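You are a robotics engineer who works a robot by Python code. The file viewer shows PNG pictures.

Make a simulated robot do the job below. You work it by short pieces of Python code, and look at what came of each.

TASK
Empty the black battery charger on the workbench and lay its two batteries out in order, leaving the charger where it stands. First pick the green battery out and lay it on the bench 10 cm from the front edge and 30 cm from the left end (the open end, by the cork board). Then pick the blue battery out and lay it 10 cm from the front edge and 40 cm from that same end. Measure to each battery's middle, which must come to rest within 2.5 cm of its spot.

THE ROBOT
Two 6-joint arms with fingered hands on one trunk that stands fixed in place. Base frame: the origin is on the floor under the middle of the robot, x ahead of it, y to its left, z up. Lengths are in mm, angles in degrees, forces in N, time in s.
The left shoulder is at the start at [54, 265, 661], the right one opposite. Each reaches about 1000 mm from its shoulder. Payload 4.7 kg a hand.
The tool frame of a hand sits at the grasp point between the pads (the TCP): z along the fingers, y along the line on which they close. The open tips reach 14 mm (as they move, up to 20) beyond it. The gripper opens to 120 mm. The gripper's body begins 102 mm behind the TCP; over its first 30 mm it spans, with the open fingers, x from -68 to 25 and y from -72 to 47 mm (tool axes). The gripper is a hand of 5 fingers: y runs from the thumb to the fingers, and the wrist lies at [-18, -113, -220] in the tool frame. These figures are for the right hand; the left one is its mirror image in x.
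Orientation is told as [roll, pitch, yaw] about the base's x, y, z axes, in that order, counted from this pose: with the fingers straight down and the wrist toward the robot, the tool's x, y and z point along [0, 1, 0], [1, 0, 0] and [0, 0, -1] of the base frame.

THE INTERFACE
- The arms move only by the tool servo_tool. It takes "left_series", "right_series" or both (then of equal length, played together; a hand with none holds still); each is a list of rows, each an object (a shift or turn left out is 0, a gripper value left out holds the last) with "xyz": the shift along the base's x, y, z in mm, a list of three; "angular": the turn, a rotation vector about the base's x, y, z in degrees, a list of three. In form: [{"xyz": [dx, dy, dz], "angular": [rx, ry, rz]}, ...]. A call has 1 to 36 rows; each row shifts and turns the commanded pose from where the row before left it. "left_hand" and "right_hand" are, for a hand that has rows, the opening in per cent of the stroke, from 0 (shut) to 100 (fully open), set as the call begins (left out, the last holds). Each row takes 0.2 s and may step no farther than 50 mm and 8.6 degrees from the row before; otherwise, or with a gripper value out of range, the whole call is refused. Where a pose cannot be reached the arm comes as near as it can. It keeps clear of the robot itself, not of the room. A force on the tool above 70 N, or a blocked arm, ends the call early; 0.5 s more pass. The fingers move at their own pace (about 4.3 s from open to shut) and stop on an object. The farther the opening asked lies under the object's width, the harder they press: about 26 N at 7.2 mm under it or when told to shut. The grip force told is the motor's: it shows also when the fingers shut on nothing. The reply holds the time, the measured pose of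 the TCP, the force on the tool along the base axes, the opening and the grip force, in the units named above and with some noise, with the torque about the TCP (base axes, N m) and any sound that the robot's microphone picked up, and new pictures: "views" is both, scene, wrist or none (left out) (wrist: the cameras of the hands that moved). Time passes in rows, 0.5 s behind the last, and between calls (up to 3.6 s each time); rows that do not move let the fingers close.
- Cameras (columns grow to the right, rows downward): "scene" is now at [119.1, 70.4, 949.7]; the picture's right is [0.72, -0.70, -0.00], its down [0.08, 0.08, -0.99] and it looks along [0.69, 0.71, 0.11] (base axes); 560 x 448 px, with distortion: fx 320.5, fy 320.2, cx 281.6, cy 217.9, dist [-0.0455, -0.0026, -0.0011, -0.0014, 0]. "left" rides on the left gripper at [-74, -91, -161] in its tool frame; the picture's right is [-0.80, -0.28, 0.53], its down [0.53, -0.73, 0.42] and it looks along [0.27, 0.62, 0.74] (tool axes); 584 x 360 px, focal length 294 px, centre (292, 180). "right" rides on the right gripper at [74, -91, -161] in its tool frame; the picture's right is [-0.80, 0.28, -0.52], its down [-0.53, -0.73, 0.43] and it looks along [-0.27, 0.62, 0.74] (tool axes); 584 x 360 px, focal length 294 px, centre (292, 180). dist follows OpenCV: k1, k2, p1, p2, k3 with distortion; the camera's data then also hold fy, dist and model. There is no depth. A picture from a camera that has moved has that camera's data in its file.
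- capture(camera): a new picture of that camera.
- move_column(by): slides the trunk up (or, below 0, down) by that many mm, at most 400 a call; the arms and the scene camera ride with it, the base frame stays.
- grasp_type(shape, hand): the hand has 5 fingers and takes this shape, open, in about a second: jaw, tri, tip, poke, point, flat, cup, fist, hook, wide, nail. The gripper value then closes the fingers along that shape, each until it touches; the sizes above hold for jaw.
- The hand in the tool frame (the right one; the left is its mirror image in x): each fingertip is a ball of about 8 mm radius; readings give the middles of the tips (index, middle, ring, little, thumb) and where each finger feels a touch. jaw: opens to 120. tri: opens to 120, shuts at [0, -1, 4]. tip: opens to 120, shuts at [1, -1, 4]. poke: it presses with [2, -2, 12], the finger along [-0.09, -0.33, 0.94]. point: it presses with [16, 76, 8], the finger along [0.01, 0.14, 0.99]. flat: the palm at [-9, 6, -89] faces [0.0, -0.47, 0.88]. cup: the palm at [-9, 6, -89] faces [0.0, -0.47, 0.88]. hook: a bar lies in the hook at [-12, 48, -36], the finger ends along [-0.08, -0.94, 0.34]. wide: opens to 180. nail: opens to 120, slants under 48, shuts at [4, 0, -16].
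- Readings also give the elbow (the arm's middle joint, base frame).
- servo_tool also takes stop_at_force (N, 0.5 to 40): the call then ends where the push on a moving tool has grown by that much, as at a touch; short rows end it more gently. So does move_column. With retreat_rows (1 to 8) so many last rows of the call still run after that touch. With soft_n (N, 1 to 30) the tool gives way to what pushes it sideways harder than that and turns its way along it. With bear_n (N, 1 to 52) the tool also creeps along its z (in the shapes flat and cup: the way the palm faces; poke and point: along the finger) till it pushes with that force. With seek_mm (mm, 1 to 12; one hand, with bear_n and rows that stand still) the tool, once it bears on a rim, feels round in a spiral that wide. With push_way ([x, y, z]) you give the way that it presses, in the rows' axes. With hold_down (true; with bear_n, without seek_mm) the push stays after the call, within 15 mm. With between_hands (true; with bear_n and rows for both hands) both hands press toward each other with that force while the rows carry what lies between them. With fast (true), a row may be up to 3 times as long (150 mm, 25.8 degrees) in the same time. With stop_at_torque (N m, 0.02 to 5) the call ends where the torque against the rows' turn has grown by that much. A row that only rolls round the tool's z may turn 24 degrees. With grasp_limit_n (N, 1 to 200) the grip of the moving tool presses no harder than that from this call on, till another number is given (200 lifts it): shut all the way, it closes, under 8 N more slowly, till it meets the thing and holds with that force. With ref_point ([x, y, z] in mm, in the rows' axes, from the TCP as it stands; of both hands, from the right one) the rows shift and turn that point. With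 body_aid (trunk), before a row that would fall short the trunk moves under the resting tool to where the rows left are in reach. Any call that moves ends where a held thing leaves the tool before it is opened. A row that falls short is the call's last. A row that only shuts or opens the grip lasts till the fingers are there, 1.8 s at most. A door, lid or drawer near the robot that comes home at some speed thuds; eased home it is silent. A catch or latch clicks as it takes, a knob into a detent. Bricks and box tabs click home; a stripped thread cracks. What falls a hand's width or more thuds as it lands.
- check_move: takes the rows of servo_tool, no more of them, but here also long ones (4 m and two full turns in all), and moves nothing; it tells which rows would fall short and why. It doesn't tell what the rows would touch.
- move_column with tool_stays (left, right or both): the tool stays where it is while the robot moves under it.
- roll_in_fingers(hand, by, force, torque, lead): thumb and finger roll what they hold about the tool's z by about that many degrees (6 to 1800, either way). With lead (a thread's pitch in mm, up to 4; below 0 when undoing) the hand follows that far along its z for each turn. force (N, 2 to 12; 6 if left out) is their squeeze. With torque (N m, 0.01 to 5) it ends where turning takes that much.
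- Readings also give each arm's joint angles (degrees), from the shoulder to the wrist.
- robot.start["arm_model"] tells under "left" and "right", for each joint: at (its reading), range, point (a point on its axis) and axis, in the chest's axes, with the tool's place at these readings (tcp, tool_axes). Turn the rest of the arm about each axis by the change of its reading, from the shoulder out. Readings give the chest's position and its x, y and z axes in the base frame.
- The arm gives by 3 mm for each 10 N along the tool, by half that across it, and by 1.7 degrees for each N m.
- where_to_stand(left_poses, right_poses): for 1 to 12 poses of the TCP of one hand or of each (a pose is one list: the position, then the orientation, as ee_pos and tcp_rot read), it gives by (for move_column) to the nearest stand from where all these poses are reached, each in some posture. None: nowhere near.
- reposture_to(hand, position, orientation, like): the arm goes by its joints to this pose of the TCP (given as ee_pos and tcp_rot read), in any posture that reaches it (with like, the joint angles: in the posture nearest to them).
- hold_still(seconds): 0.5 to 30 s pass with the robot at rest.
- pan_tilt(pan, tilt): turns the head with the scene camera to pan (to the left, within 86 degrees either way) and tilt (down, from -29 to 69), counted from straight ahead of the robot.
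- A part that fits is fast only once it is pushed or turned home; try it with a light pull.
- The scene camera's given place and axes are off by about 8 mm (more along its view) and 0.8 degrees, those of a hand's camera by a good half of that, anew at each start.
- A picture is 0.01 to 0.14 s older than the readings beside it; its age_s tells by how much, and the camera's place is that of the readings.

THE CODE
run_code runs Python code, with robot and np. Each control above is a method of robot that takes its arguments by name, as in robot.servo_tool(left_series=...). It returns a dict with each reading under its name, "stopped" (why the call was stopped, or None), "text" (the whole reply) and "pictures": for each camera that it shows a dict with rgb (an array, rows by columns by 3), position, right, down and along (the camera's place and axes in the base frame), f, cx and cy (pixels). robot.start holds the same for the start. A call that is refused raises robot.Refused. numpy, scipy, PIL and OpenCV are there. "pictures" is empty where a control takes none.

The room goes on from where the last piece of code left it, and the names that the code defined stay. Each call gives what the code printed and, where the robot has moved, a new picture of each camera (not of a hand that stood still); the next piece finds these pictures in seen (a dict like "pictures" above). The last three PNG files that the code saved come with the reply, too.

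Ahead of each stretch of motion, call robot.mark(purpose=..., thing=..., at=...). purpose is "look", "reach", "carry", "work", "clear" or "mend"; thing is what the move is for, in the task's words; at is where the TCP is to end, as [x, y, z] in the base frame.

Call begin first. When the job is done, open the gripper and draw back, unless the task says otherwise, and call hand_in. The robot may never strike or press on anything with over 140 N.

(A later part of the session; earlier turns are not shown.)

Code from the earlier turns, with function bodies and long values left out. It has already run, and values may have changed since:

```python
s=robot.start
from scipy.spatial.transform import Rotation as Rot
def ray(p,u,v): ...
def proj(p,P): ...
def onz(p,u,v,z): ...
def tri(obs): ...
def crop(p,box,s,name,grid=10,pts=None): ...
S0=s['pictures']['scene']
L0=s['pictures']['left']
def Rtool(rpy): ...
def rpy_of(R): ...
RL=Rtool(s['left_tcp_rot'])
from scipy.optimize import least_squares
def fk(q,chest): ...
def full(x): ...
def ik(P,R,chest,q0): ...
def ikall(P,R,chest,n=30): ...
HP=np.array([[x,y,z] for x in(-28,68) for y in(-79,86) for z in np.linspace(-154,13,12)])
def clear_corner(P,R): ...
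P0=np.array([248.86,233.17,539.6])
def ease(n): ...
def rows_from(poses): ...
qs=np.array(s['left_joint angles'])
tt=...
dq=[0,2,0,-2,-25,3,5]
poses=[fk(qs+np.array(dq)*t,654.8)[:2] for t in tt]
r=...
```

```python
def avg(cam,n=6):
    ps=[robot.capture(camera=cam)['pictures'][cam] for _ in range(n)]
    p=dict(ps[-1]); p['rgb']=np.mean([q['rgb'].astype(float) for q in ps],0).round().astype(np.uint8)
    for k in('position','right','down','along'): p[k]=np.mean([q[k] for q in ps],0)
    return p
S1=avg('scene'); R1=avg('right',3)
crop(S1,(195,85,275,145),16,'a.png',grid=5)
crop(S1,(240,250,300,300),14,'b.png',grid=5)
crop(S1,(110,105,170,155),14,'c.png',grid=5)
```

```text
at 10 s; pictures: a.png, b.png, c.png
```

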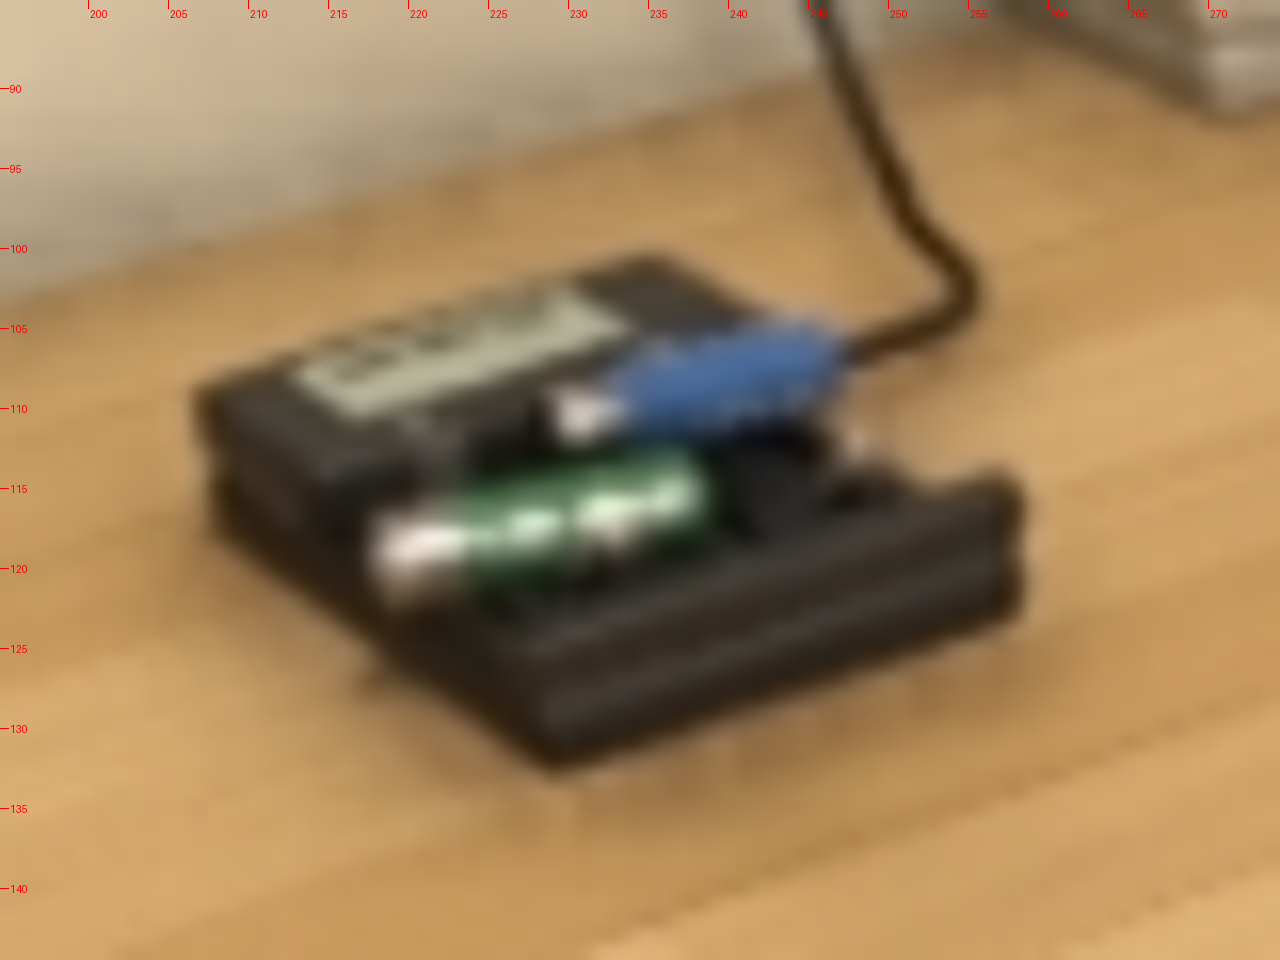

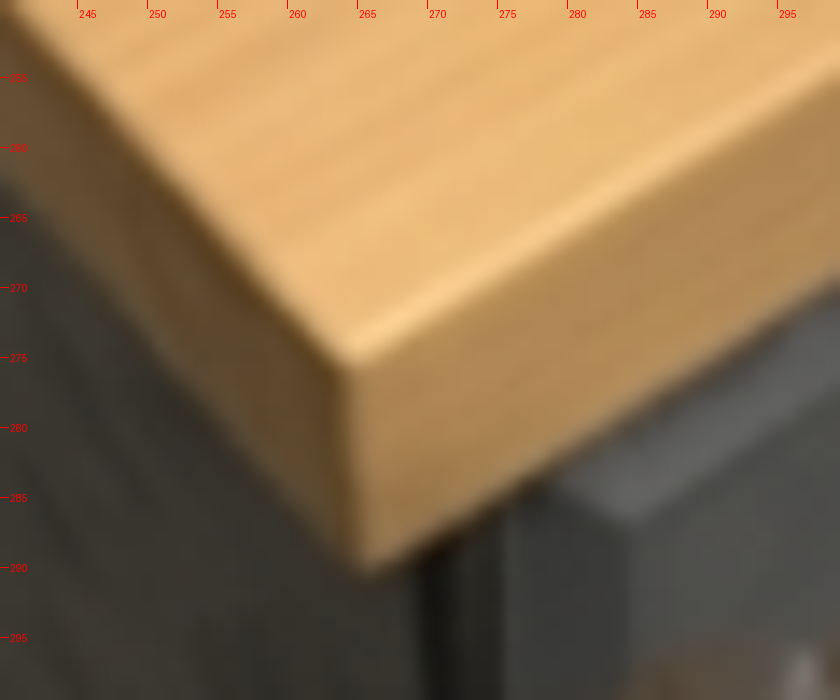

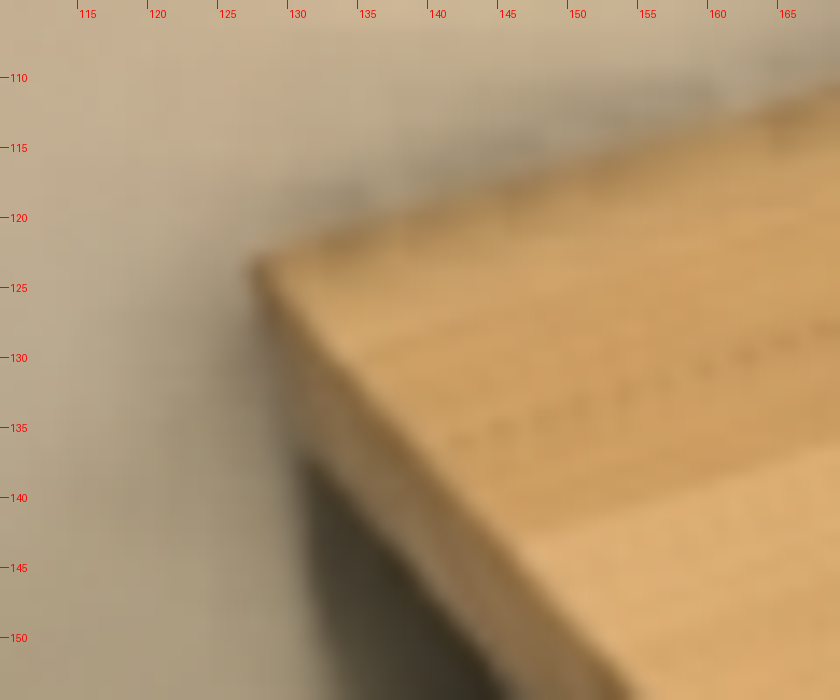

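```python
print('corner',tri([(S0,200,322),(L0,292.5,38.5),(S1,264.3,276)]),tri([(S0,200,322),(S1,264.3,276)]))
print('back',tri([(S0,65,277.5),(S1,127.5,123)]))
print('ch FL',tri([(S0,181,278.5),(S1,229,133)]))
print('ch FR',tri([(S0,216,277),(S1,258.5,123)]))
print('ch BL',tri([(S0,160,276),(S1,208,118)]))
print('green',tri([(S0,182,266),(S1,228,117.3)]))
print('blue',tri([(S0,195.5,264.8),(S1,238,108.7)]))
print('peg',tri([(S0,73,173),(S1,93,19.5)]))
for u,v in [(264.3,276),(127.5,123),(229,133),(258.5,123),(208,118),(559,91)]: print(onz(S1,u,v,890))
```

```text
corner (array([266.57, 322.09, 888.79]), [2.6, 2.8, 4.0]) (array([263.28, 315.17, 892.98]), [1.2, 1.2])
back (array([270.6 , 934.35, 895.28]), [0.9, 0.9])
ch FL (array([446.2 , 714.16, 898.22]), [0.4, 0.4])
ch FR (array([534.56, 716.  , 897.32]), [0.4, 0.4])
ch BL (array([446.56, 821.52, 898.03]), [0.5, 0.5])
green (array([462.75, 742.42, 923.57]), [0.2, 0.2])
blue (array([509.17, 767.95, 924.67]), [1.1, 1.1])
peg (array([ 268.42,  924.27, 1136.91]), [2.5, 2.5])
[265.59 316.54 890.  ]
[272.03 946.74 890.  ]
[453.43 728.69 890.  ]
[542.69 729.01 890.  ]
[453.47 838.08 890.  ]
[1502.08  326.16  890.  ]
at 10 s; pictures: none, as the robot has not moved
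```

```python
for ch in (1250,1350,1420):
  for P,yaws in (([465,745,915],(90,)),([510,770,915],(90,)),([565,418,890],(30,60,90)),([665,418,890],(30,60,90))):
    for yaw in yaws:
      for q in ikall(P,Rtool([0,0,yaw]),ch,12):
        if q[5]>0: print(ch,P,yaw,q.round(0),fk(q,ch)[2][3].round(0))
```

```text
1250 [465, 745, 915] 90 [   4.   69.    0.  100. -147.  103.  -86.] [ 123.  664. 1102.]
1250 [510, 770, 915] 90 [  13.   64.    0.   90. -153.  102.  -95.] [ 169.  647. 1081.]
1350 [465, 745, 915] 90 [   3.   58.    0.   94. -159.   96.  -90.] [ 120.  627. 1125.]
1350 [510, 770, 915] 90 [  11.   55.    0.   83. -162.   93.  -96.] [ 168.  613. 1119.]
1350 [565, 418, 890] 60 [  14.   15.    0.  111.  162.  106. -125.] [206. 373. 958.]
1350 [665, 418, 890] 60 [  25.   16.    0.   92.  163.   99. -122.] [289. 365. 993.]
1350 [665, 418, 890] 90 [ 32.  13.   0.  81. 155. 112. -98.] [ 335.  339. 1017.]
1420 [565, 418, 890] 60 [  10.   12.    0.  103.  160.   94. -122.] [ 180.  354. 1016.]
1420 [565, 418, 890] 90 [ 17.  10.   0.  94. 152. 109. -98.] [ 231.  331. 1028.]
1420 [665, 418, 890] 60 [  23.   13.    0.   84.  161.   89. -119.] [ 272.  352. 1050.]
1420 [665, 418, 890] 90 [ 30.  11.   0.  72. 155. 102. -93.] [ 322.  329. 1076.]
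at 10 s; pictures: none, as the robot has not moved
```

```python
robot.mark(purpose='reach',thing='green battery',at=[257,175,1188])
r=robot.move_column(by=320); print(r['stopped'],r['left_ee_pos'],r['left_tcp_rot'],r['left_joint angles'],r['chest position'])
S2=avg('scene'); R2=avg('right',3)
print({k:v for k,v in S2.items() if k!='rgb'})
c=proj(S2,[490,765,910])[0].round().astype(int)
crop(S2,(c[0]-35,c[1]-28,c[0]+35,c[1]+28),16,'a.png',grid=5)
crop(S2,(0,0,560,448),3,'b.png',grid=20)
```

```text
None [257.3, 176.3, 1187.8] [-98.4, -79.4, 53.4] [-46.0, 7.0, 0.0, 141.8, -35.3, 49.4, 76.3] [2.8, 1.3, 1374.3]
{'position': array([ 109.1,   73.8, 1584.6]), 'right': array([ 0.79, -0.61, -0.  ]), 'down': array([-0.41, -0.53, -0.74]), 'along': array([ 0.46,  0.59, -0.67]), 'f': 320.5, 'cx': 281.6, 'cy': 217.9, 'fy': 320.2, 'dist': array([-0.05, -0.  , -0.  , -0.  ,  0.  ]), 'model': 'radial', 'age_s': 0.03}
at 14 s; pictures: scene, right, left, a.png, b.png
```

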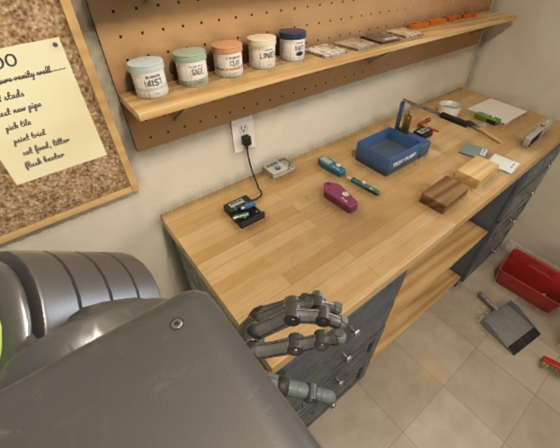

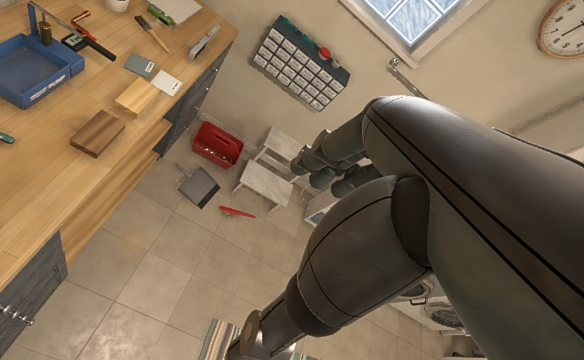

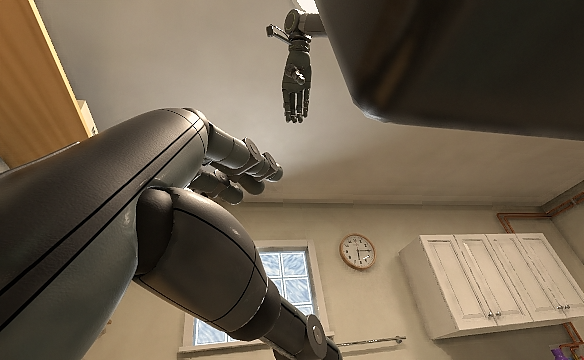

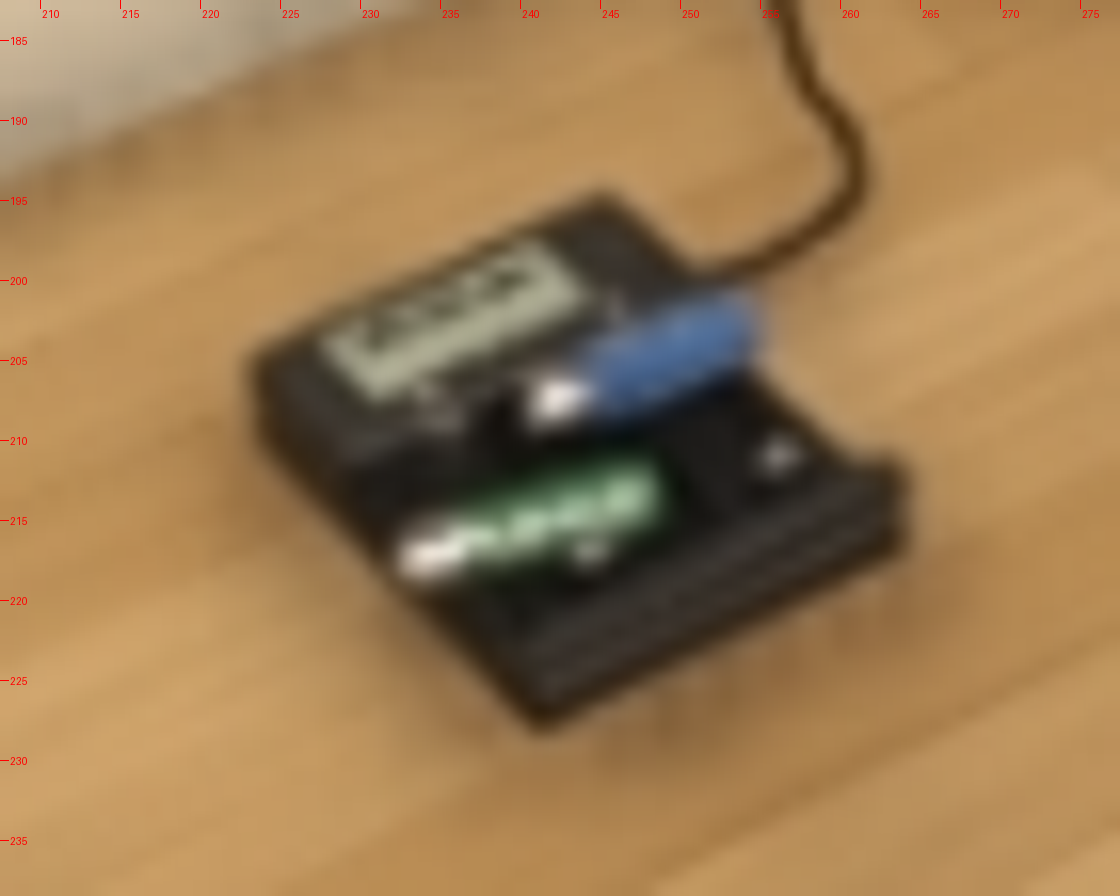

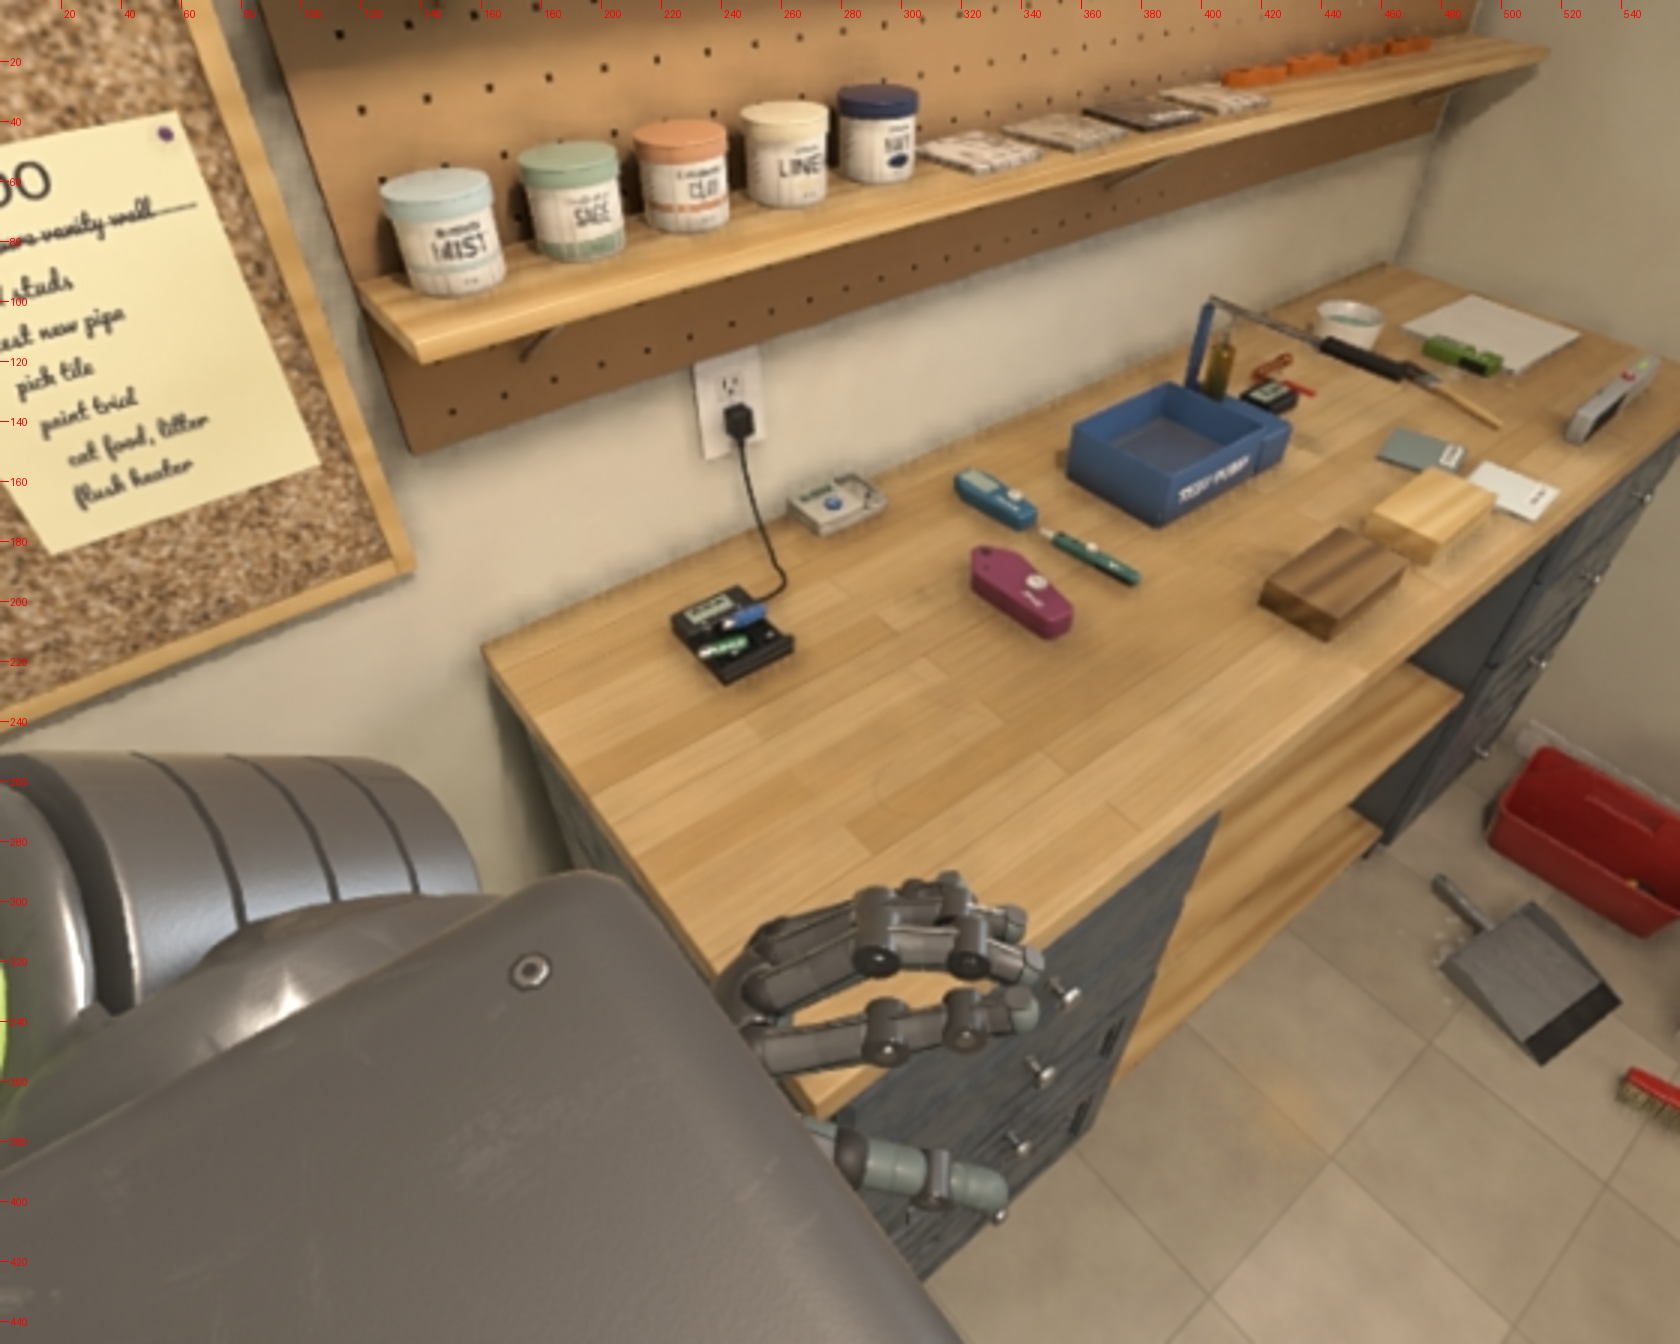

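```python
def adj(p,e):
    B=np.stack([p['right'],p['down'],p['along']],1)
    B2=B@Rot.from_rotvec(e[:3],degrees=True).as_matrix()
    q=dict(p);q['right'],q['down'],q['along']=B2.T;q['position']=np.array(p['position'])+B@e[3:6];return q
V={'S0':S0,'S1':S1,'S2':S2,'L0':L0}
OB={'corner':{'S0':(200,322),'L0':(292.5,38.5),'S1':(264.3,276)},
'cornerb':{'S0':(199.5,367.5),'L0':(286.3,47.3),'S1':(265.5,290.7),'S2':(272.7,371.8)},
'back':{'S0':(65,277.5),'S1':(127.5,123),'S2':(160,215)},
'FL':{'S0':(181,278.5),'S1':(229,133),'S2':(241.3,228.3)},
'FR':{'S0':(216,277),'S1':(258.5,123),'S2':(264.3,216.7)},
'BL':{'S0':(160,276),'S1':(208,118),'S2':(223.8,210.3)},
'green':{'S0':(182,266),'S1':(228,117.3),'S2':(240.7,215.3)},
'blue':{'S0':(195.5,264.8),'S1':(238,108.7),'S2':(247.8,205.5)},
'peg':{'S0':(73,173),'S1':(93,19.5),'S2':(137.5,151.3)},
'shelf':{'S0':(94,92),'S2':(139.5,120.5)},
'lcdFL':{'S1':(216.5,110.5),'S2':(230.7,207.6)},
'lcdFR':{'S1':(234,105),'S2':(244.3,201.2)},
'lcdBL':{'S1':(212.5,107.7),'S2':(227.3,203.7)},
'lcdBR':{'S1':(230,102.3),'S2':(241,197.3)},
}
def bundle(extra=None,verbose=True):
    names=[n for n in OB if len(OB[n])>1]
    X0=np.concatenate([tri([(V[k],*uv) for k,uv in OB[n].items()])[0] for n in names])
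    def f(x):
        eS,eL=x[:6],x[6:12];P=dict(zip(names,x[12:].reshape(-1,3)))
        W={k:adj(v,eS if k[0]=='S' else eL) for k,v in V.items()}
        res=[eS[:3]/.6,eS[3:]/np.array([5,5,8]),eL[:3]/.4,eL[3:]/3.5]
        for n in names:
            for k,uv in OB[n].items(): res.append((proj(W[k],P[n])[0]-uv)/(0.6 if k[0]=='S' else 1.0))
        z=P['corner'][2]
        res.append([(P['back'][2]-z)/1]+[(P[n][2]-z-1)/1.5 for n in('FL','FR','BL')])
        if extra: res.append(extra(P,W))
        return np.concatenate(res)
    r=least_squares(f,np.r_[np.zeros(12),X0],loss='soft_l1')
    P=dict(zip(names,r.x[12:].reshape(-1,3)))
    if verbose:
        print('eS',r.x[:6],'eL',r.x[6:12],'cost',r.cost)
        W={k:adj(v,r.x[:6] if k[0]=='S' else r.x[6:12]) for k,v in V.items()}
        for n in names: print(n,P[n].round(1),{k:(proj(W[k],P[n])[0]-uv).round(1).tolist() for k,uv in OB[n].items()})
    return r.x[:6],r.x[6:12],P
eS,eL,PT=bundle()
A=adj(S2,eS)
for n,a,b in (('green',(233,217.5),(248.3,213.2)),('blue',(241.3,208.2),(254.2,203))):
    p,q=onz(A,*a,PT[n][2]),onz(A,*b,PT[n][2]);print(n,p,q,np.linalg.norm(q-p),np.degrees(np.arctan2(*(q-p)[[1,0]])))
```

```text
eS [-0.48 -0.75  0.13  1.8  -8.05  2.69] eL [ 0.31  0.42  0.15  4.08 -2.   -1.04] cost 11.305373429241627
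corner [262.  318.7 898.6] {'S0': [0.1, 0.0], 'L0': [0.7, -0.5], 'S1': [-0.2, -0.3]}
cornerb [262.9 319.7 860.5] {'S0': [0.2, -0.0], 'L0': [-0.3, 0.2], 'S1': [-0.1, -0.3], 'S2': [-0.8, 2.3]}
back [262.6 935.5 898.5] {'S0': [0.2, -0.2], 'S1': [-0.0, 0.3], 'S2': [-0.3, -0.1]}
FL [439.2 716.6 900.5] {'S0': [-0.2, 0.3], 'S1': [0.0, 0.1], 'S2': [0.2, -0.1]}
FR [525.5 716.8 899.8] {'S0': [-0.2, 0.0], 'S1': [0.1, 0.1], 'S2': [0.1, -0.1]}
BL [438.7 824.1 900. ] {'S0': [-0.0, 0.1], 'S1': [-0.0, 0.0], 'S2': [0.1, -0.0]}
green [455.  743.1 926.3] {'S0': [0.4, -0.0], 'S1': [-0.2, 0.1], 'S2': [-0.2, -0.0]}
blue [499.3 767.4 927.2] {'S0': [-0.4, -0.1], 'S1': [0.1, 0.2], 'S2': [0.4, -0.2]}
peg [ 262.7  926.5 1139.6] {'S0': [-0.2, 0.0], 'S1': [0.1, -0.1], 'S2': [0.2, -0.0]}
shelf [ 263.7  781.1 1283.5] {'S0': [-0.6, -0.0], 'S2': [0.7, -0.2]}
lcdFL [449.2 789.6 929.4] {'S1': [-0.2, 0.0], 'S2': [0.3, -0.0]}
lcdFR [499.8 788.9 930.1] {'S1': [-0.2, 0.0], 'S2': [0.3, -0.0]}
lcdBL [451.4 815.1 927.5] {'S1': [-0.2, 0.0], 'S2': [0.3, -0.0]}
lcdBR [503.3 815.2 927.9] {'S1': [-0.2, 0.0], 'S2': [0.2, -0.0]}
green [431.54 748.71 926.3 ] [479.4  736.29 926.3 ] 49.448013772532065 -14.539217576048273
blue [474.48 769.06 927.24] [520.89 765.09 927.24] 46.58355474353739 -4.8915481885408285
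at 14 s; pictures: none, as the robot has not moved
```

```python
CH=1374.3
q0=np.array(r['left_joint angles'])
for P in ([440,660,1050],[455,743,990],[455,743,915]):
    qB,e=ik(np.array(P)-[2.8,1.3,0],Rtool([0,0,76]),CH,[3,58,0,94,21,-96,90]);print(P,qB,e)
qB,e=ik(np.array([440,680,1030])-[2.8,1.3,0],Rtool([0,0,76]),CH,[3,58,0,94,21,-96,90]);print(qB,e)
for t in np.linspace(0,1,11):
    p,R,pts=fk(q0+(qB-q0)*t,CH); W=p+HP@R.T
    print(round(t,1),p.round(),'elbow',pts[3].round(),'wrist',pts[5].round(),'lowest',W[:,2].min().round())
```

```text
[440, 660, 1050] [  -2.72   72.19    0.    119.16   36.24 -102.87   96.64] 2.0479903587847462e-13
[455, 743, 990] [ -4.04  68.58   0.   102.27  31.45 -88.31  86.54] 4.675344557427094e-13
[455, 743, 915] [ -3.57  58.81   0.    96.09  22.14 -83.96  82.21] 2.619576473037061e-13
[ -4.47  71.38   0.   115.54  34.49 -98.57  94.66] 2.673214606731155e-12
0.0 [ 254.  174. 1189.] elbow [-226.  285. 1058.] wrist [  99.  326. 1069.] lowest 1096.0
0.1 [ 307.  219. 1164.] elbow [-205.  338. 1048.] wrist [ 122.  350. 1062.] lowest 1065.0
0.2 [ 358.  264. 1130.] elbow [-179.  390. 1044.] wrist [ 148.  375. 1059.] lowest 1026.0
0.3 [ 405.  309. 1090.] elbow [-149.  439. 1046.] wrist [ 176.  401. 1060.] lowest 987.0
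0.4 [ 444.  356. 1049.] elbow [-115.  486. 1054.] wrist [ 207.  428. 1068.] lowest 951.0
0.5 [ 473.  407. 1011.] elbow [ -80.  529. 1069.] wrist [ 240.  455. 1081.] lowest 924.0
0.6 [490. 461. 982.] elbow [ -43.  567. 1091.] wrist [ 273.  482. 1101.] lowest 909.0
0.7 [494. 519. 966.] elbow [  -8.  601. 1119.] wrist [ 306.  507. 1128.] lowest 909.0
0.8 [486. 577. 968.] elbow [  25.  630. 1154.] wrist [ 337.  532. 1161.] lowest 928.0
0.9 [467. 632. 989.] elbow [  55.  654. 1193.] wrist [ 367.  554. 1202.] lowest 963.0
1.0 [ 437.  679. 1030.] elbow [  80.  671. 1238.] wrist [ 392.  573. 1250.] lowest 1017.0
at 14 s; pictures: none, as the robot has not moved
```

```python
st=robot.capture(camera='left')
q0=np.array(r['left_joint angles']);Pn=np.array(r['left_ee_pos']);Rn=Rtool(r['left_tcp_rot'])
Ph=np.array([452,744,995.]);Rh=Rtool([0,0,76])
qB,e=ik(Ph-[2.8,1.3,0],Rh,CH,[3,58,0,94,21,-96,90]);print(qB,e)
def qpath(c,t): return q0+(qB-q0)*t+4*t*(1-t)*(full(c[:6])+(2*t-1)*full(c[6:]))
pa=fk(q0,CH)[0];pb=fk(qB,CH)[0]
def f(c):
    res=[c*2.0]
    for t in np.linspace(.1,.9,9):
        res.append((fk(qpath(c,t),CH)[0]-(pa+(pb-pa)*t+4*t*(1-t)*np.array([55,-10,15])))*[.5,.5,1])
    return np.concatenate(res)
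c=least_squares(f,np.zeros(12)).x;print(c)
def trap(n,k=4):
    w=np.ones(n);ramp=(np.arange(k)+.6)/(k+.2);w[:k]=ramp;w[-k:]=np.minimum(w[-k:],ramp[::-1]);return np.r_[0,np.cumsum(w)/w.sum()]
ts=trap(28)
dP=Pn-pa;dR=Rot.from_matrix(Rn@fk(q0,CH)[1].T).as_rotvec()
poses=[]
for t in ts:
    q=qpath(c,t);p,R,pts=fk(q,CH)
    poses.append((p+dP*(1-t)+(Ph-pb)*t,Rot.from_rotvec(dR*(1-t)).as_matrix()@R))
    print(q.round(),p.round(),'el',pts[3].round(),'wr',pts[5].round(),(p+HP@R.T)[:,2].min().round())
rows=rows_from(poses)
print(max(np.linalg.norm(x['xyz']) for x in rows),max(np.linalg.norm(x['angular']) for x in rows))
print(robot.check_move(left_series=rows)['text'])
print(robot.check_move(left_series=rows+[{'xyz':[0,0,-85]},{'xyz':[0,0,50]},{'xyz':[110,-325,0]},{'xyz':[0,0,-70]}])['text'])
```

```text
[ -4.69  69.77   0.   102.83  32.48 -88.05  87.26] 2.8557066464388033e-13
[ -5.58  15.69  23.23 -17.46 -19.19  -2.07  -0.83   2.79   4.79  -1.13
   0.21  -0.12]
[-46.   7.   0. 142. -35.  49.  76.] [ 254.  174. 1189.] el [-226.  285. 1058.] wr [  99.  326. 1069.] 1096.0
[-46.   8.   0. 142. -35.  48.  76.] [ 257.  177. 1188.] el [-226.  291. 1058.] wr [  99.  328. 1070.] 1096.0
[-46.   9.   0. 143. -35.  45.  76.] [ 265.  183. 1186.] el [-226.  304. 1059.] wr [ 100.  333. 1075.] 1095.0
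[-45.  12.   0. 143. -35.  39.  76.] [ 276.  194. 1182.] el [-224.  326. 1061.] wr [ 103.  341. 1082.] 1089.0
[-44.  16.   0. 144. -35.  32.  77.] [ 292.  209. 1176.] el [-220.  356. 1064.] wr [ 107.  351. 1091.] 1082.0
[-43.  21.   0. 146. -34.  24.  77.] [ 309.  227. 1169.] el [-213.  389. 1070.] wr [ 112.  362. 1102.] 1075.0
[-42.  25.   0. 146. -33.  16.  77.] [ 326.  245. 1162.] el [-204.  421. 1076.] wr [ 118.  373. 1113.] 1068.0
[-41.  29.   0. 147. -32.   8.  77.] [ 341.  264. 1156.] el [-193.  451. 1084.] wr [ 125.  382. 1123.] 1062.0
[-40.  33.   0. 148. -31.   1.  78.] [ 356.  283. 1149.] el [-181.  478. 1093.] wr [ 132.  391. 1132.] 1056.0
[-38.  37.   0. 148. -30.  -7.  78.] [ 370.  303. 1141.] el [-167.  504. 1103.] wr [ 141.  399. 1141.] 1050.0
[-37.  41.   0. 148. -28. -14.  78.] [ 383.  324. 1134.] el [-153.  528. 1114.] wr [ 150.  407. 1149.] 1044.0
[-36.  45.   0. 148. -26. -20.  78.] [ 396.  346. 1126.] el [-138.  550. 1124.] wr [ 159.  415. 1157.] 1039.0
[-34.  48.   0. 147. -24. -27.  79.] [ 408.  369. 1117.] el [-122.  569. 1136.] wr [ 170.  423. 1163.] 1033.0
[-33.  51.   0. 147. -21. -33.  79.] [ 419.  393. 1108.] el [-106.  586. 1147.] wr [ 182.  431. 1169.] 1027.0
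[-31.  54.   0. 146. -19. -39.  80.] [ 430.  418. 1099.] el [ -90.  602. 1158.] wr [ 194.  439. 1175.] 1022.0
[-29.  57.   0. 144. -16. -44.  80.] [ 440.  445. 1090.] el [ -74.  615. 1169.] wr [ 208.  448. 1179.] 1017.0
[-27.  59.   0. 142. -13. -49.  81.] [ 448.  473. 1081.] el [ -58.  627. 1180.] wr [ 223.  458. 1184.] 1012.0
[-26.  62.   0. 140. -10. -54.  81.] [ 456.  502. 1072.] el [ -43.  637. 1190.] wr [ 238.  468. 1188.] 1008.0
[-24.  64.   0. 138.  -6. -59.  82.] [ 462.  533. 1064.] el [ -28.  645. 1199.] wr [ 255.  480. 1191.] 1004.0
[-22.  65.   0. 135.  -2. -64.  82.] [ 466.  564. 1056.] el [ -14.  652. 1207.] wr [ 273.  493. 1195.] 1001.0
[-20.  67.   0. 132.   2. -68.  83.] [ 468.  596. 1048.] el [   0.  657. 1214.] wr [ 291.  508. 1199.] 998.0
[-17.  68.   0. 128.   6. -72.  84.] [ 469.  627. 1041.] el [  14.  661. 1220.] wr [ 310.  524. 1202.] 995.0
[-15.  69.   0. 124.  11. -76.  84.] [ 468.  656. 1033.] el [  27.  665. 1224.] wr [ 330.  542. 1206.] 993.0
[-13.  70.   0. 119.  16. -79.  85.] [ 465.  684. 1025.] el [  39.  667. 1227.] wr [ 350.  563. 1209.] 990.0
[-10.  70.   0. 114.  21. -82.  86.] [ 460.  708. 1016.] el [  52.  668. 1228.] wr [ 369.  585. 1212.] 988.0
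[ -8.  70.   0. 110.  26. -85.  86.] [ 456.  725. 1008.] el [  63.  668. 1228.] wr [ 385.  607. 1214.] 985.0
[ -6.  70.   0. 106.  29. -87.  87.] [ 452.  736. 1001.] el [  71.  668. 1227.] wr [ 396.  623. 1215.] 984.0
[ -5.  70.   0. 104.  32. -88.  87.] [450. 741. 997.] el [  77.  668. 1227.] wr [ 402.  633. 1215.] 982.0
[ -5.  70.   0. 103.  32. -88.  87.] [449. 743. 995.] el [  78.  667. 1226.] wr [ 404.  637. 1215.] 982.0
32.51546484367093 8.038780877720203
left hand would fall short: row 4, 5, 6, 7, 9, 12, 23, 24, 25, 26, 27 (row 4: joint 3 at its end (1 is at the shoulder); short by 8.0 mm and 2.0 degrees; another posture of the arm reaches the last pose; with body_aid the robot looks for a place from which the rows are in reach)
left fingertips at the last pose, as now bent (base frame): [[474.0, 807.0, 991.0], [455.0, 812.0, 990.0], [436.0, 818.0, 995.0], [418.0, 820.0, 1017.0], [434.0, 676.0, 992.0]]
left hand would fall short: row 4, 5, 6, 7, 8, 9, 10, 11, 12, 13, 14, 15, 16, 17, 18, 19, 20, 21, 22, 23, 24, 25, 26, 27, 28, 29, 30, 31, 32 (row 4: joint 3 at its end (1 is at the shoulder); short by 8.0 mm and 2.0 degrees; another posture of the arm reaches the last pose; with body_aid the robot looks for a place from which the rows are in reach)
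left fingertips at the last pose, as now bent (base frame): [[584.0, 482.0, 886.0], [565.0, 487.0, 885.0], [546.0, 493.0, 890.0], [528.0, 495.0, 912.0], [544.0, 351.0, 887.0]]
at 14 s; pictures: scene
```

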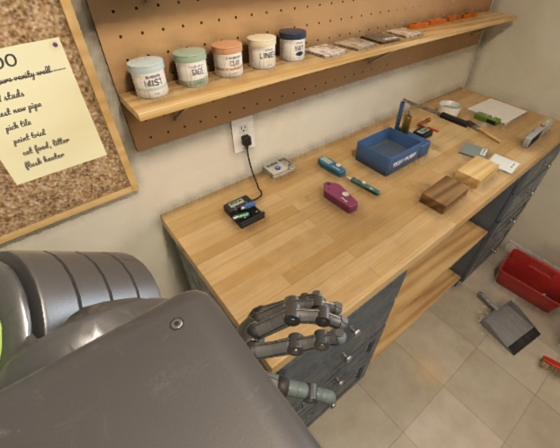

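```python
def f(c):
    res=[c*2.0]
    for t in np.linspace(.05,.95,13):
        q=qpath(c,t)
        res.append((fk(q,CH)[0]-(pa+(pb-pa)*t+4*t*(1-t)*np.array([70,-10,0])))*[.4,.4,1])
        res.append([30*max(0,q[3]-(141.8-12*t))])
    return np.concatenate(res)
c=least_squares(f,np.zeros(12)).x;print(c)
ts=trap(28)
poses=[]
for t in ts:
    q=qpath(c,t);p,R,pts=fk(q,CH)
    poses.append((p+dP*(1-t)+(Ph-pb)*t,Rot.from_rotvec(dR*(1-t)).as_matrix()@R))
    print(q.round(),p.round(),'el',pts[3].round(),'wr',pts[5].round(),(p+HP@R.T)[:,2].min().round())
rows=rows_from(poses)
print(max(np.linalg.norm(x['xyz']) for x in rows),max(np.linalg.norm(x['angular']) for x in rows))
print(robot.check_move(left_series=rows)['text'])
print(robot.check_move(left_series=rows+[{'xyz':[0,0,-85]},{'xyz':[0,0,50]},{'xyz':[110,-325,0],'angular':[0,0,-30]},{'xyz':[0,0,-70]}])['text'])
```

```text
[-1.28 22.01 12.98 -3.02 -3.07  1.36 -6.85  1.22  8.25 -1.86 -1.99 -0.77]
[-46.   7.   0. 142. -35.  49.  76.] [ 254.  174. 1189.] el [-226.  285. 1058.] wr [  99.  326. 1069.] 1096.0
[-46.   8.   0. 142. -35.  49.  76.] [ 257.  177. 1188.] el [-225.  292. 1057.] wr [ 100.  329. 1069.] 1095.0
[-45.  10.   0. 141. -34.  46.  77.] [ 263.  183. 1184.] el [-221.  310. 1056.] wr [ 105.  336. 1069.] 1093.0
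[-43.  14.   0. 141. -32.  43.  77.] [ 275.  193. 1178.] el [-214.  339. 1055.] wr [ 114.  349. 1071.] 1086.0
[-41.  19.   0. 140. -30.  38.  78.] [ 291.  207. 1170.] el [-202.  376. 1056.] wr [ 125.  365. 1074.] 1076.0
[-39.  24.   0. 140. -28.  32.  79.] [ 311.  223. 1162.] el [-187.  417. 1061.] wr [ 138.  383. 1080.] 1065.0
[-37.  29.   0. 139. -25.  26.  79.] [ 331.  240. 1153.] el [-171.  454. 1069.] wr [ 151.  399. 1088.] 1055.0
[-36.  34.   0. 139. -22.  20.  80.] [ 351.  258. 1145.] el [-155.  488. 1080.] wr [ 164.  414. 1096.] 1046.0
[-34.  39.   0. 139. -20.  13.  80.] [ 370.  276. 1136.] el [-139.  518. 1093.] wr [ 176.  428. 1106.] 1038.0
[-33.  43.   0. 138. -17.   7.  81.] [ 389.  294. 1128.] el [-123.  544. 1108.] wr [ 188.  440. 1116.] 1030.0
[-31.  47.   0. 138. -15.   1.  81.] [ 407.  314. 1119.] el [-107.  567. 1123.] wr [ 199.  451. 1126.] 1023.0
[-30.  51.   0. 137. -12.  -5.  82.] [ 423.  336. 1110.] el [ -92.  587. 1139.] wr [ 211.  462. 1136.] 1017.0
[-29.  54.   0. 137. -10. -11.  82.] [ 438.  359. 1101.] el [ -78.  605. 1155.] wr [ 221.  471. 1146.] 1011.0
[-28.  58.   0. 136.  -7. -16.  83.] [ 452.  383. 1092.] el [ -64.  619. 1170.] wr [ 232.  480. 1156.] 1005.0
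[-27.  60.   0. 135.  -4. -22.  83.] [ 464.  410. 1083.] el [ -51.  631. 1184.] wr [ 243.  488. 1164.] 1001.0
[-25.  63.   0. 134.  -2. -28.  84.] [ 474.  438. 1075.] el [ -39.  642. 1198.] wr [ 253.  496. 1172.] 997.0
[-24.  65.   0. 133.   1. -34.  84.] [ 482.  468. 1066.] el [ -28.  650. 1210.] wr [ 264.  504. 1180.] 994.0
[-23.  67.   0. 132.   4. -40.  84.] [ 488.  499. 1059.] el [ -17.  657. 1220.] wr [ 276.  513. 1186.] 991.0
[-22.  69.   0. 130.   7. -46.  85.] [ 492.  531. 1051.] el [  -7.  662. 1229.] wr [ 288.  522. 1192.] 989.0
[-20.  70.   0. 128.  10. -51.  85.] [ 493.  563. 1045.] el [   3.  666. 1236.] wr [ 300.  532. 1198.] 988.0
[-19.  71.   0. 125.  13. -57.  85.] [ 492.  596. 1038.] el [  13.  669. 1240.] wr [ 313.  543. 1202.] 987.0
[-17.  72.   0. 123.  16. -62.  86.] [ 489.  628. 1033.] el [  22.  671. 1243.] wr [ 327.  556. 1206.] 987.0
[-15.  72.   0. 120.  19. -68.  86.] [ 483.  658. 1027.] el [  32.  672. 1244.] wr [ 341.  569. 1210.] 987.0
[-13.  72.   0. 116.  22. -73.  86.] [ 476.  686. 1020.] el [  42.  672. 1243.] wr [ 356.  584. 1213.] 986.0
[-10.  72.   0. 112.  25. -78.  87.] [ 467.  710. 1013.] el [  53.  672. 1239.] wr [ 372.  600. 1215.] 985.0
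[ -8.  71.   0. 108.  28. -82.  87.] [ 459.  727. 1006.] el [  63.  670. 1235.] wr [ 385.  616. 1216.] 984.0
[ -6.  70.   0. 105.  31. -85.  87.] [ 454.  736. 1000.] el [  71.  669. 1230.] wr [ 396.  627. 1216.] 983.0
[ -5.  70.   0. 104.  32. -87.  87.] [450. 741. 996.] el [  76.  668. 1227.] wr [ 402.  634. 1215.] 982.0
[ -5.  70.   0. 103.  32. -88.  87.] [449. 743. 995.] el [  78.  667. 1226.] wr [ 404.  637. 1215.] 982.0
33.33982499954071 7.995670891176049
every row is in reach
left fingertips at the last pose, as now bent (base frame): [[474.0, 807.0, 991.0], [455.0, 812.0, 990.0], [436.0, 818.0, 995.0], [418.0, 820.0, 1017.0], [433.0, 676.0, 993.0]]
every row is in reach
left fingertips at the last pose, as now bent (base frame): [[613.0, 461.0, 886.0], [599.0, 475.0, 885.0], [585.0, 490.0, 890.0], [571.0, 501.0, 912.0], [512.0, 368.0, 888.0]]
at 14 s; pictures: scene
```

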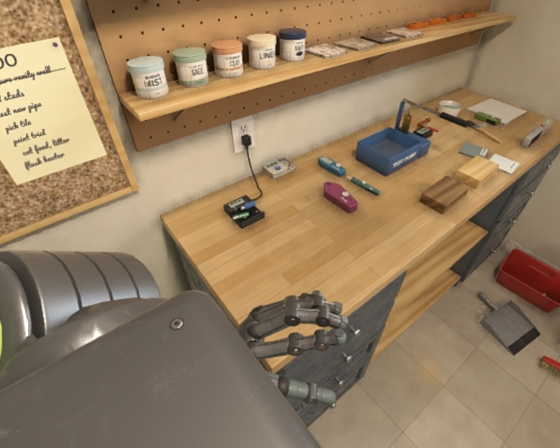

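```python
def show(r):
    print('stopped',r['stopped'])
    print('\n'.join(l for l in r['text'].split('\n') if not l.startswith(('right','chest axes','head','trunk'))))
robot.mark(purpose='reach',thing='green battery',at=Ph.tolist())
r=robot.grasp_type(shape='nail',hand='left');show(r)
r=robot.servo_tool(left_series=rows,left_hand=21);show(r)
L1=avg('left');S3=avg('scene')
crop(L1,(240,170,440,360),6,'a.png')
```

```text
stopped None
time_s: 14.8
left_ee_pos: [256.8, 175.6, 1188.1]
left_tcp_rot: [-98.5, -79.5, 53.6]
left_ft_force: [0.5, 0.3, 0.1]
left_wrist_torque: [0.01, -0.03, 0.02]
left_opening: 113.9
left_gripper_force: 0.1
left_shape: nail
left_fingertips: [[0.3, 68.7, 3.5], [9.7, -4.3, -54.8], [30.0, -8.8, -59.2], [42.7, -10.1, -67.3], [0.0, -68.4, 1.7]]
left_joint angles: [-46.0, 6.8, 0.0, 141.8, -35.4, 49.5, 76.4]
left_elbow: [-223.9, 282.8, 1058.8]
chest position: [2.4, 1.3, 1374.3]
stopped None
time_s: 17.8
left_ee_pos: [410.7, 321.2, 1117.3]
left_tcp_rot: [-41.0, -50.4, 5.7]
left_ft_force: [0.5, 0.2, 0.0]
left_wrist_torque: [-0.01, -0.05, -0.02]
left_opening: 24.9
left_gripper_force: 0.2
left_shape: nail
left_fingertips: [[-3.0, 21.4, -15.6], [10.2, -5.8, -55.6], [29.6, -9.8, -67.1], [43.4, -8.5, -73.8], [-2.1, -22.2, -16.2]]
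left_joint angles: [-31.2, 48.7, 0.0, 138.2, -0.1, 0.6, 67.5]
left_elbow: [-103.4, 575.2, 1129.5]
left hand out of reach, approached as far as the arm can: row 11 (row 11: the arm can't take that pose from this posture; short by 26.0 mm and 5.0 degrees)
left joints allow a turn about the tool's z of: [0.0, 0.0]
chest position: [3.8, 3.7, 1373.9]
at 18 s; pictures: scene, left, a.png
```

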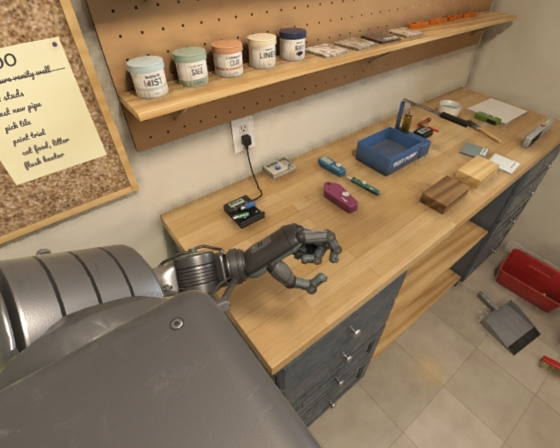

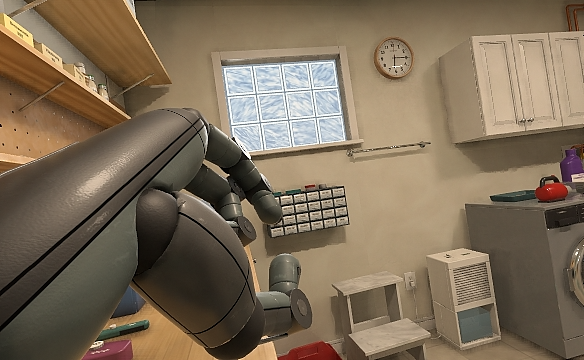

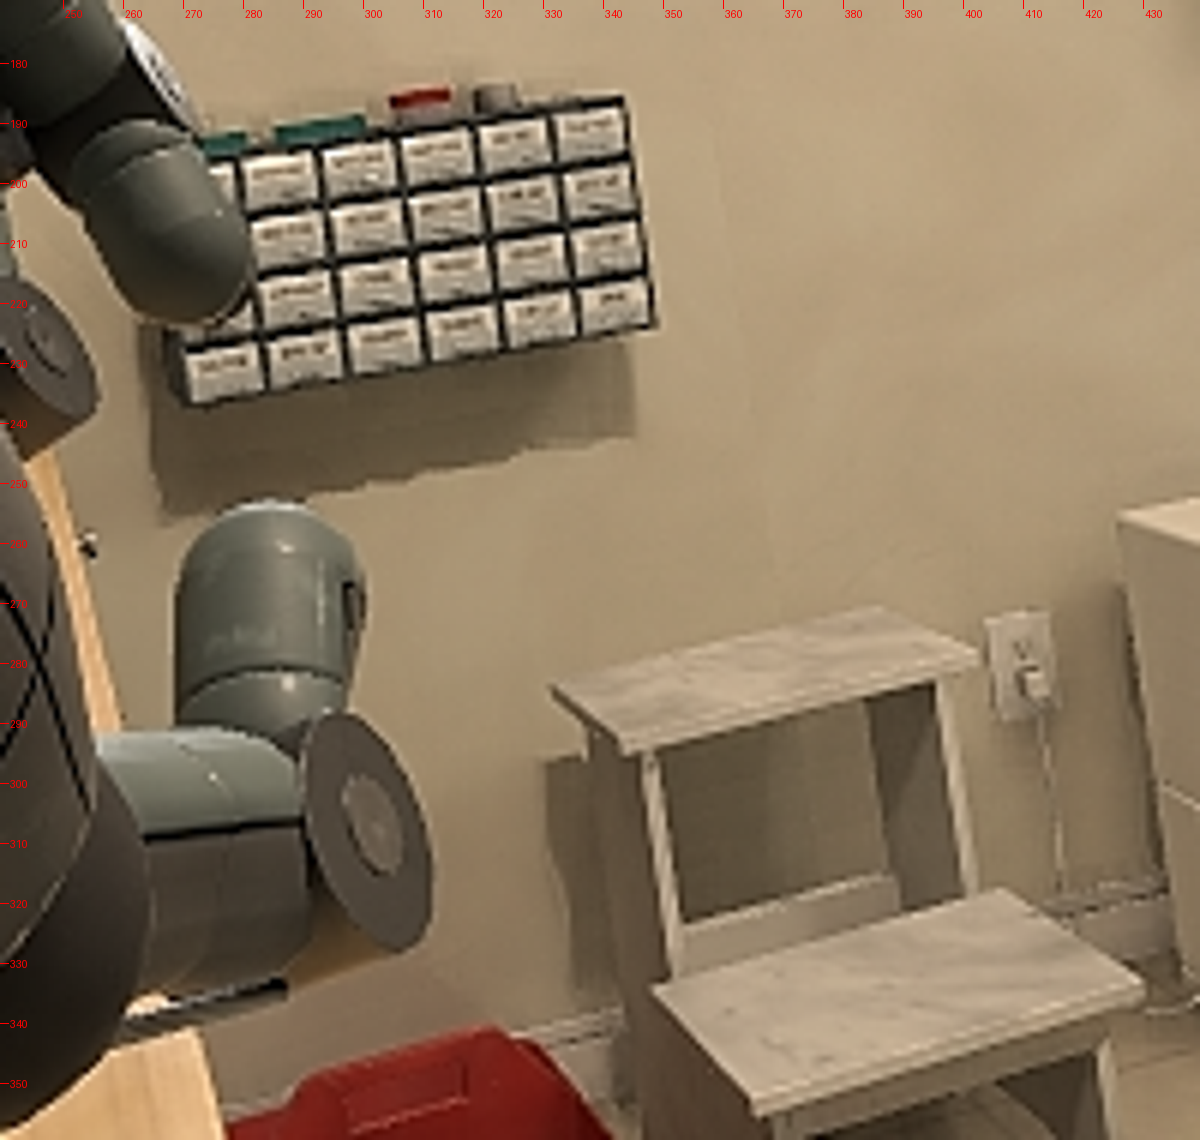

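```python
q0=np.array(r['left_joint angles'])
for t in np.linspace(0,1,11):
    p,R,pts=fk(q0+(qB-q0)*t,CH); W=p+HP@R.T
    print(round(t,1),p.round(),'elbow',pts[3].round(),'wrist',pts[5].round(),'lowest',W[:,2].min().round())
crop(S3,(250,345,300,385),16,'a.png',grid=5)
print(S3['position'],S2['position'])
```

```text
0.0 [ 408.  316. 1121.] elbow [-103.  576. 1131.] wrist [ 201.  454. 1132.] lowest 1026.0
0.1 [ 440.  357. 1086.] elbow [ -83.  588. 1134.] wrist [ 223.  471. 1129.] lowest 994.0
0.2 [ 465.  400. 1054.] elbow [ -63.  600. 1140.] wrist [ 245.  488. 1128.] lowest 968.0
0.3 [ 485.  447. 1026.] elbow [ -43.  611. 1146.] wrist [ 267.  505. 1130.] lowest 948.0
0.4 [ 497.  495. 1003.] elbow [ -23.  622. 1154.] wrist [ 289.  523. 1135.] lowest 934.0
0.5 [504. 543. 986.] elbow [  -4.  631. 1163.] wrist [ 310.  542. 1142.] lowest 926.0
0.6 [503. 590. 975.] elbow [  14.  640. 1174.] wrist [ 331.  560. 1151.] lowest 925.0
0.7 [497. 635. 970.] elbow [  31.  648. 1185.] wrist [ 351.  579. 1163.] lowest 931.0
0.8 [485. 676. 972.] elbow [  48.  655. 1198.] wrist [ 370.  598. 1178.] lowest 942.0
0.9 [469. 713. 981.] elbow [  64.  662. 1212.] wrist [ 388.  618. 1196.] lowest 960.0
1.0 [449. 743. 995.] elbow [  78.  667. 1226.] wrist [ 404.  637. 1215.] lowest 982.0
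[ 109.7   75.6 1584.6] [ 109.1   73.8 1584.6]
at 18 s; pictures: a.png
```

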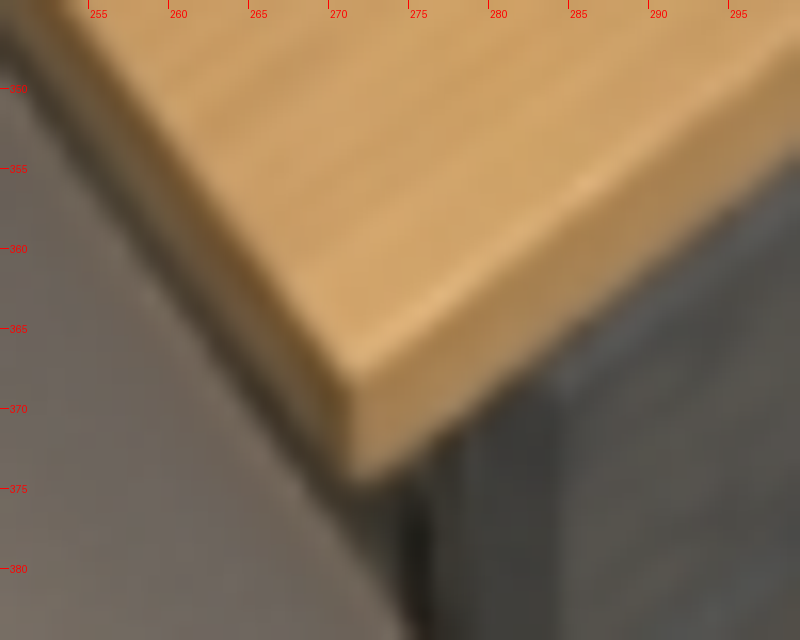

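```python
Ph=np.array([455,728,1012.])
qB,e=ik(Ph-[2.8,1.3,0],Rh,CH,qB)
robot.mark(purpose='reach',thing='green battery',at=Ph.tolist())
r=robot.reposture_to(hand='left',position=Ph.tolist(),orientation=[0,0,76],like=qB.round(1).tolist());show(r)
L2=avg('left');S4=avg('scene');r2=r
crop(L2,(240,150,440,350),6,'a.png')
crop(S4,(205,160,285,240),14,'b.png',grid=5)
```

```text
stopped None
time_s: 22.3
left_ee_pos: [454.7, 727.3, 1011.5]
left_tcp_rot: [0.3, 0.0, 76.1]
left_ft_force: [-0.3, -0.5, 0.9]
left_wrist_torque: [0.04, 0.02, 0.01]
left_opening: 24.9
left_gripper_force: 0.0
left_shape: nail
left_fingertips: [[-3.0, 21.4, -15.6], [10.2, -5.8, -55.6], [29.6, -9.8, -67.1], [43.4, -8.5, -73.8], [-2.1, -22.2, -16.2]]
left_joint angles: [-3.8, 71.2, 0.0, 106.8, 33.7, -92.0, 89.6]
left_elbow: [83.7, 672.3, 1234.6]
chest position: [4.8, 3.9, 1373.1]
at 22 s; pictures: scene, left, a.png, b.png
```

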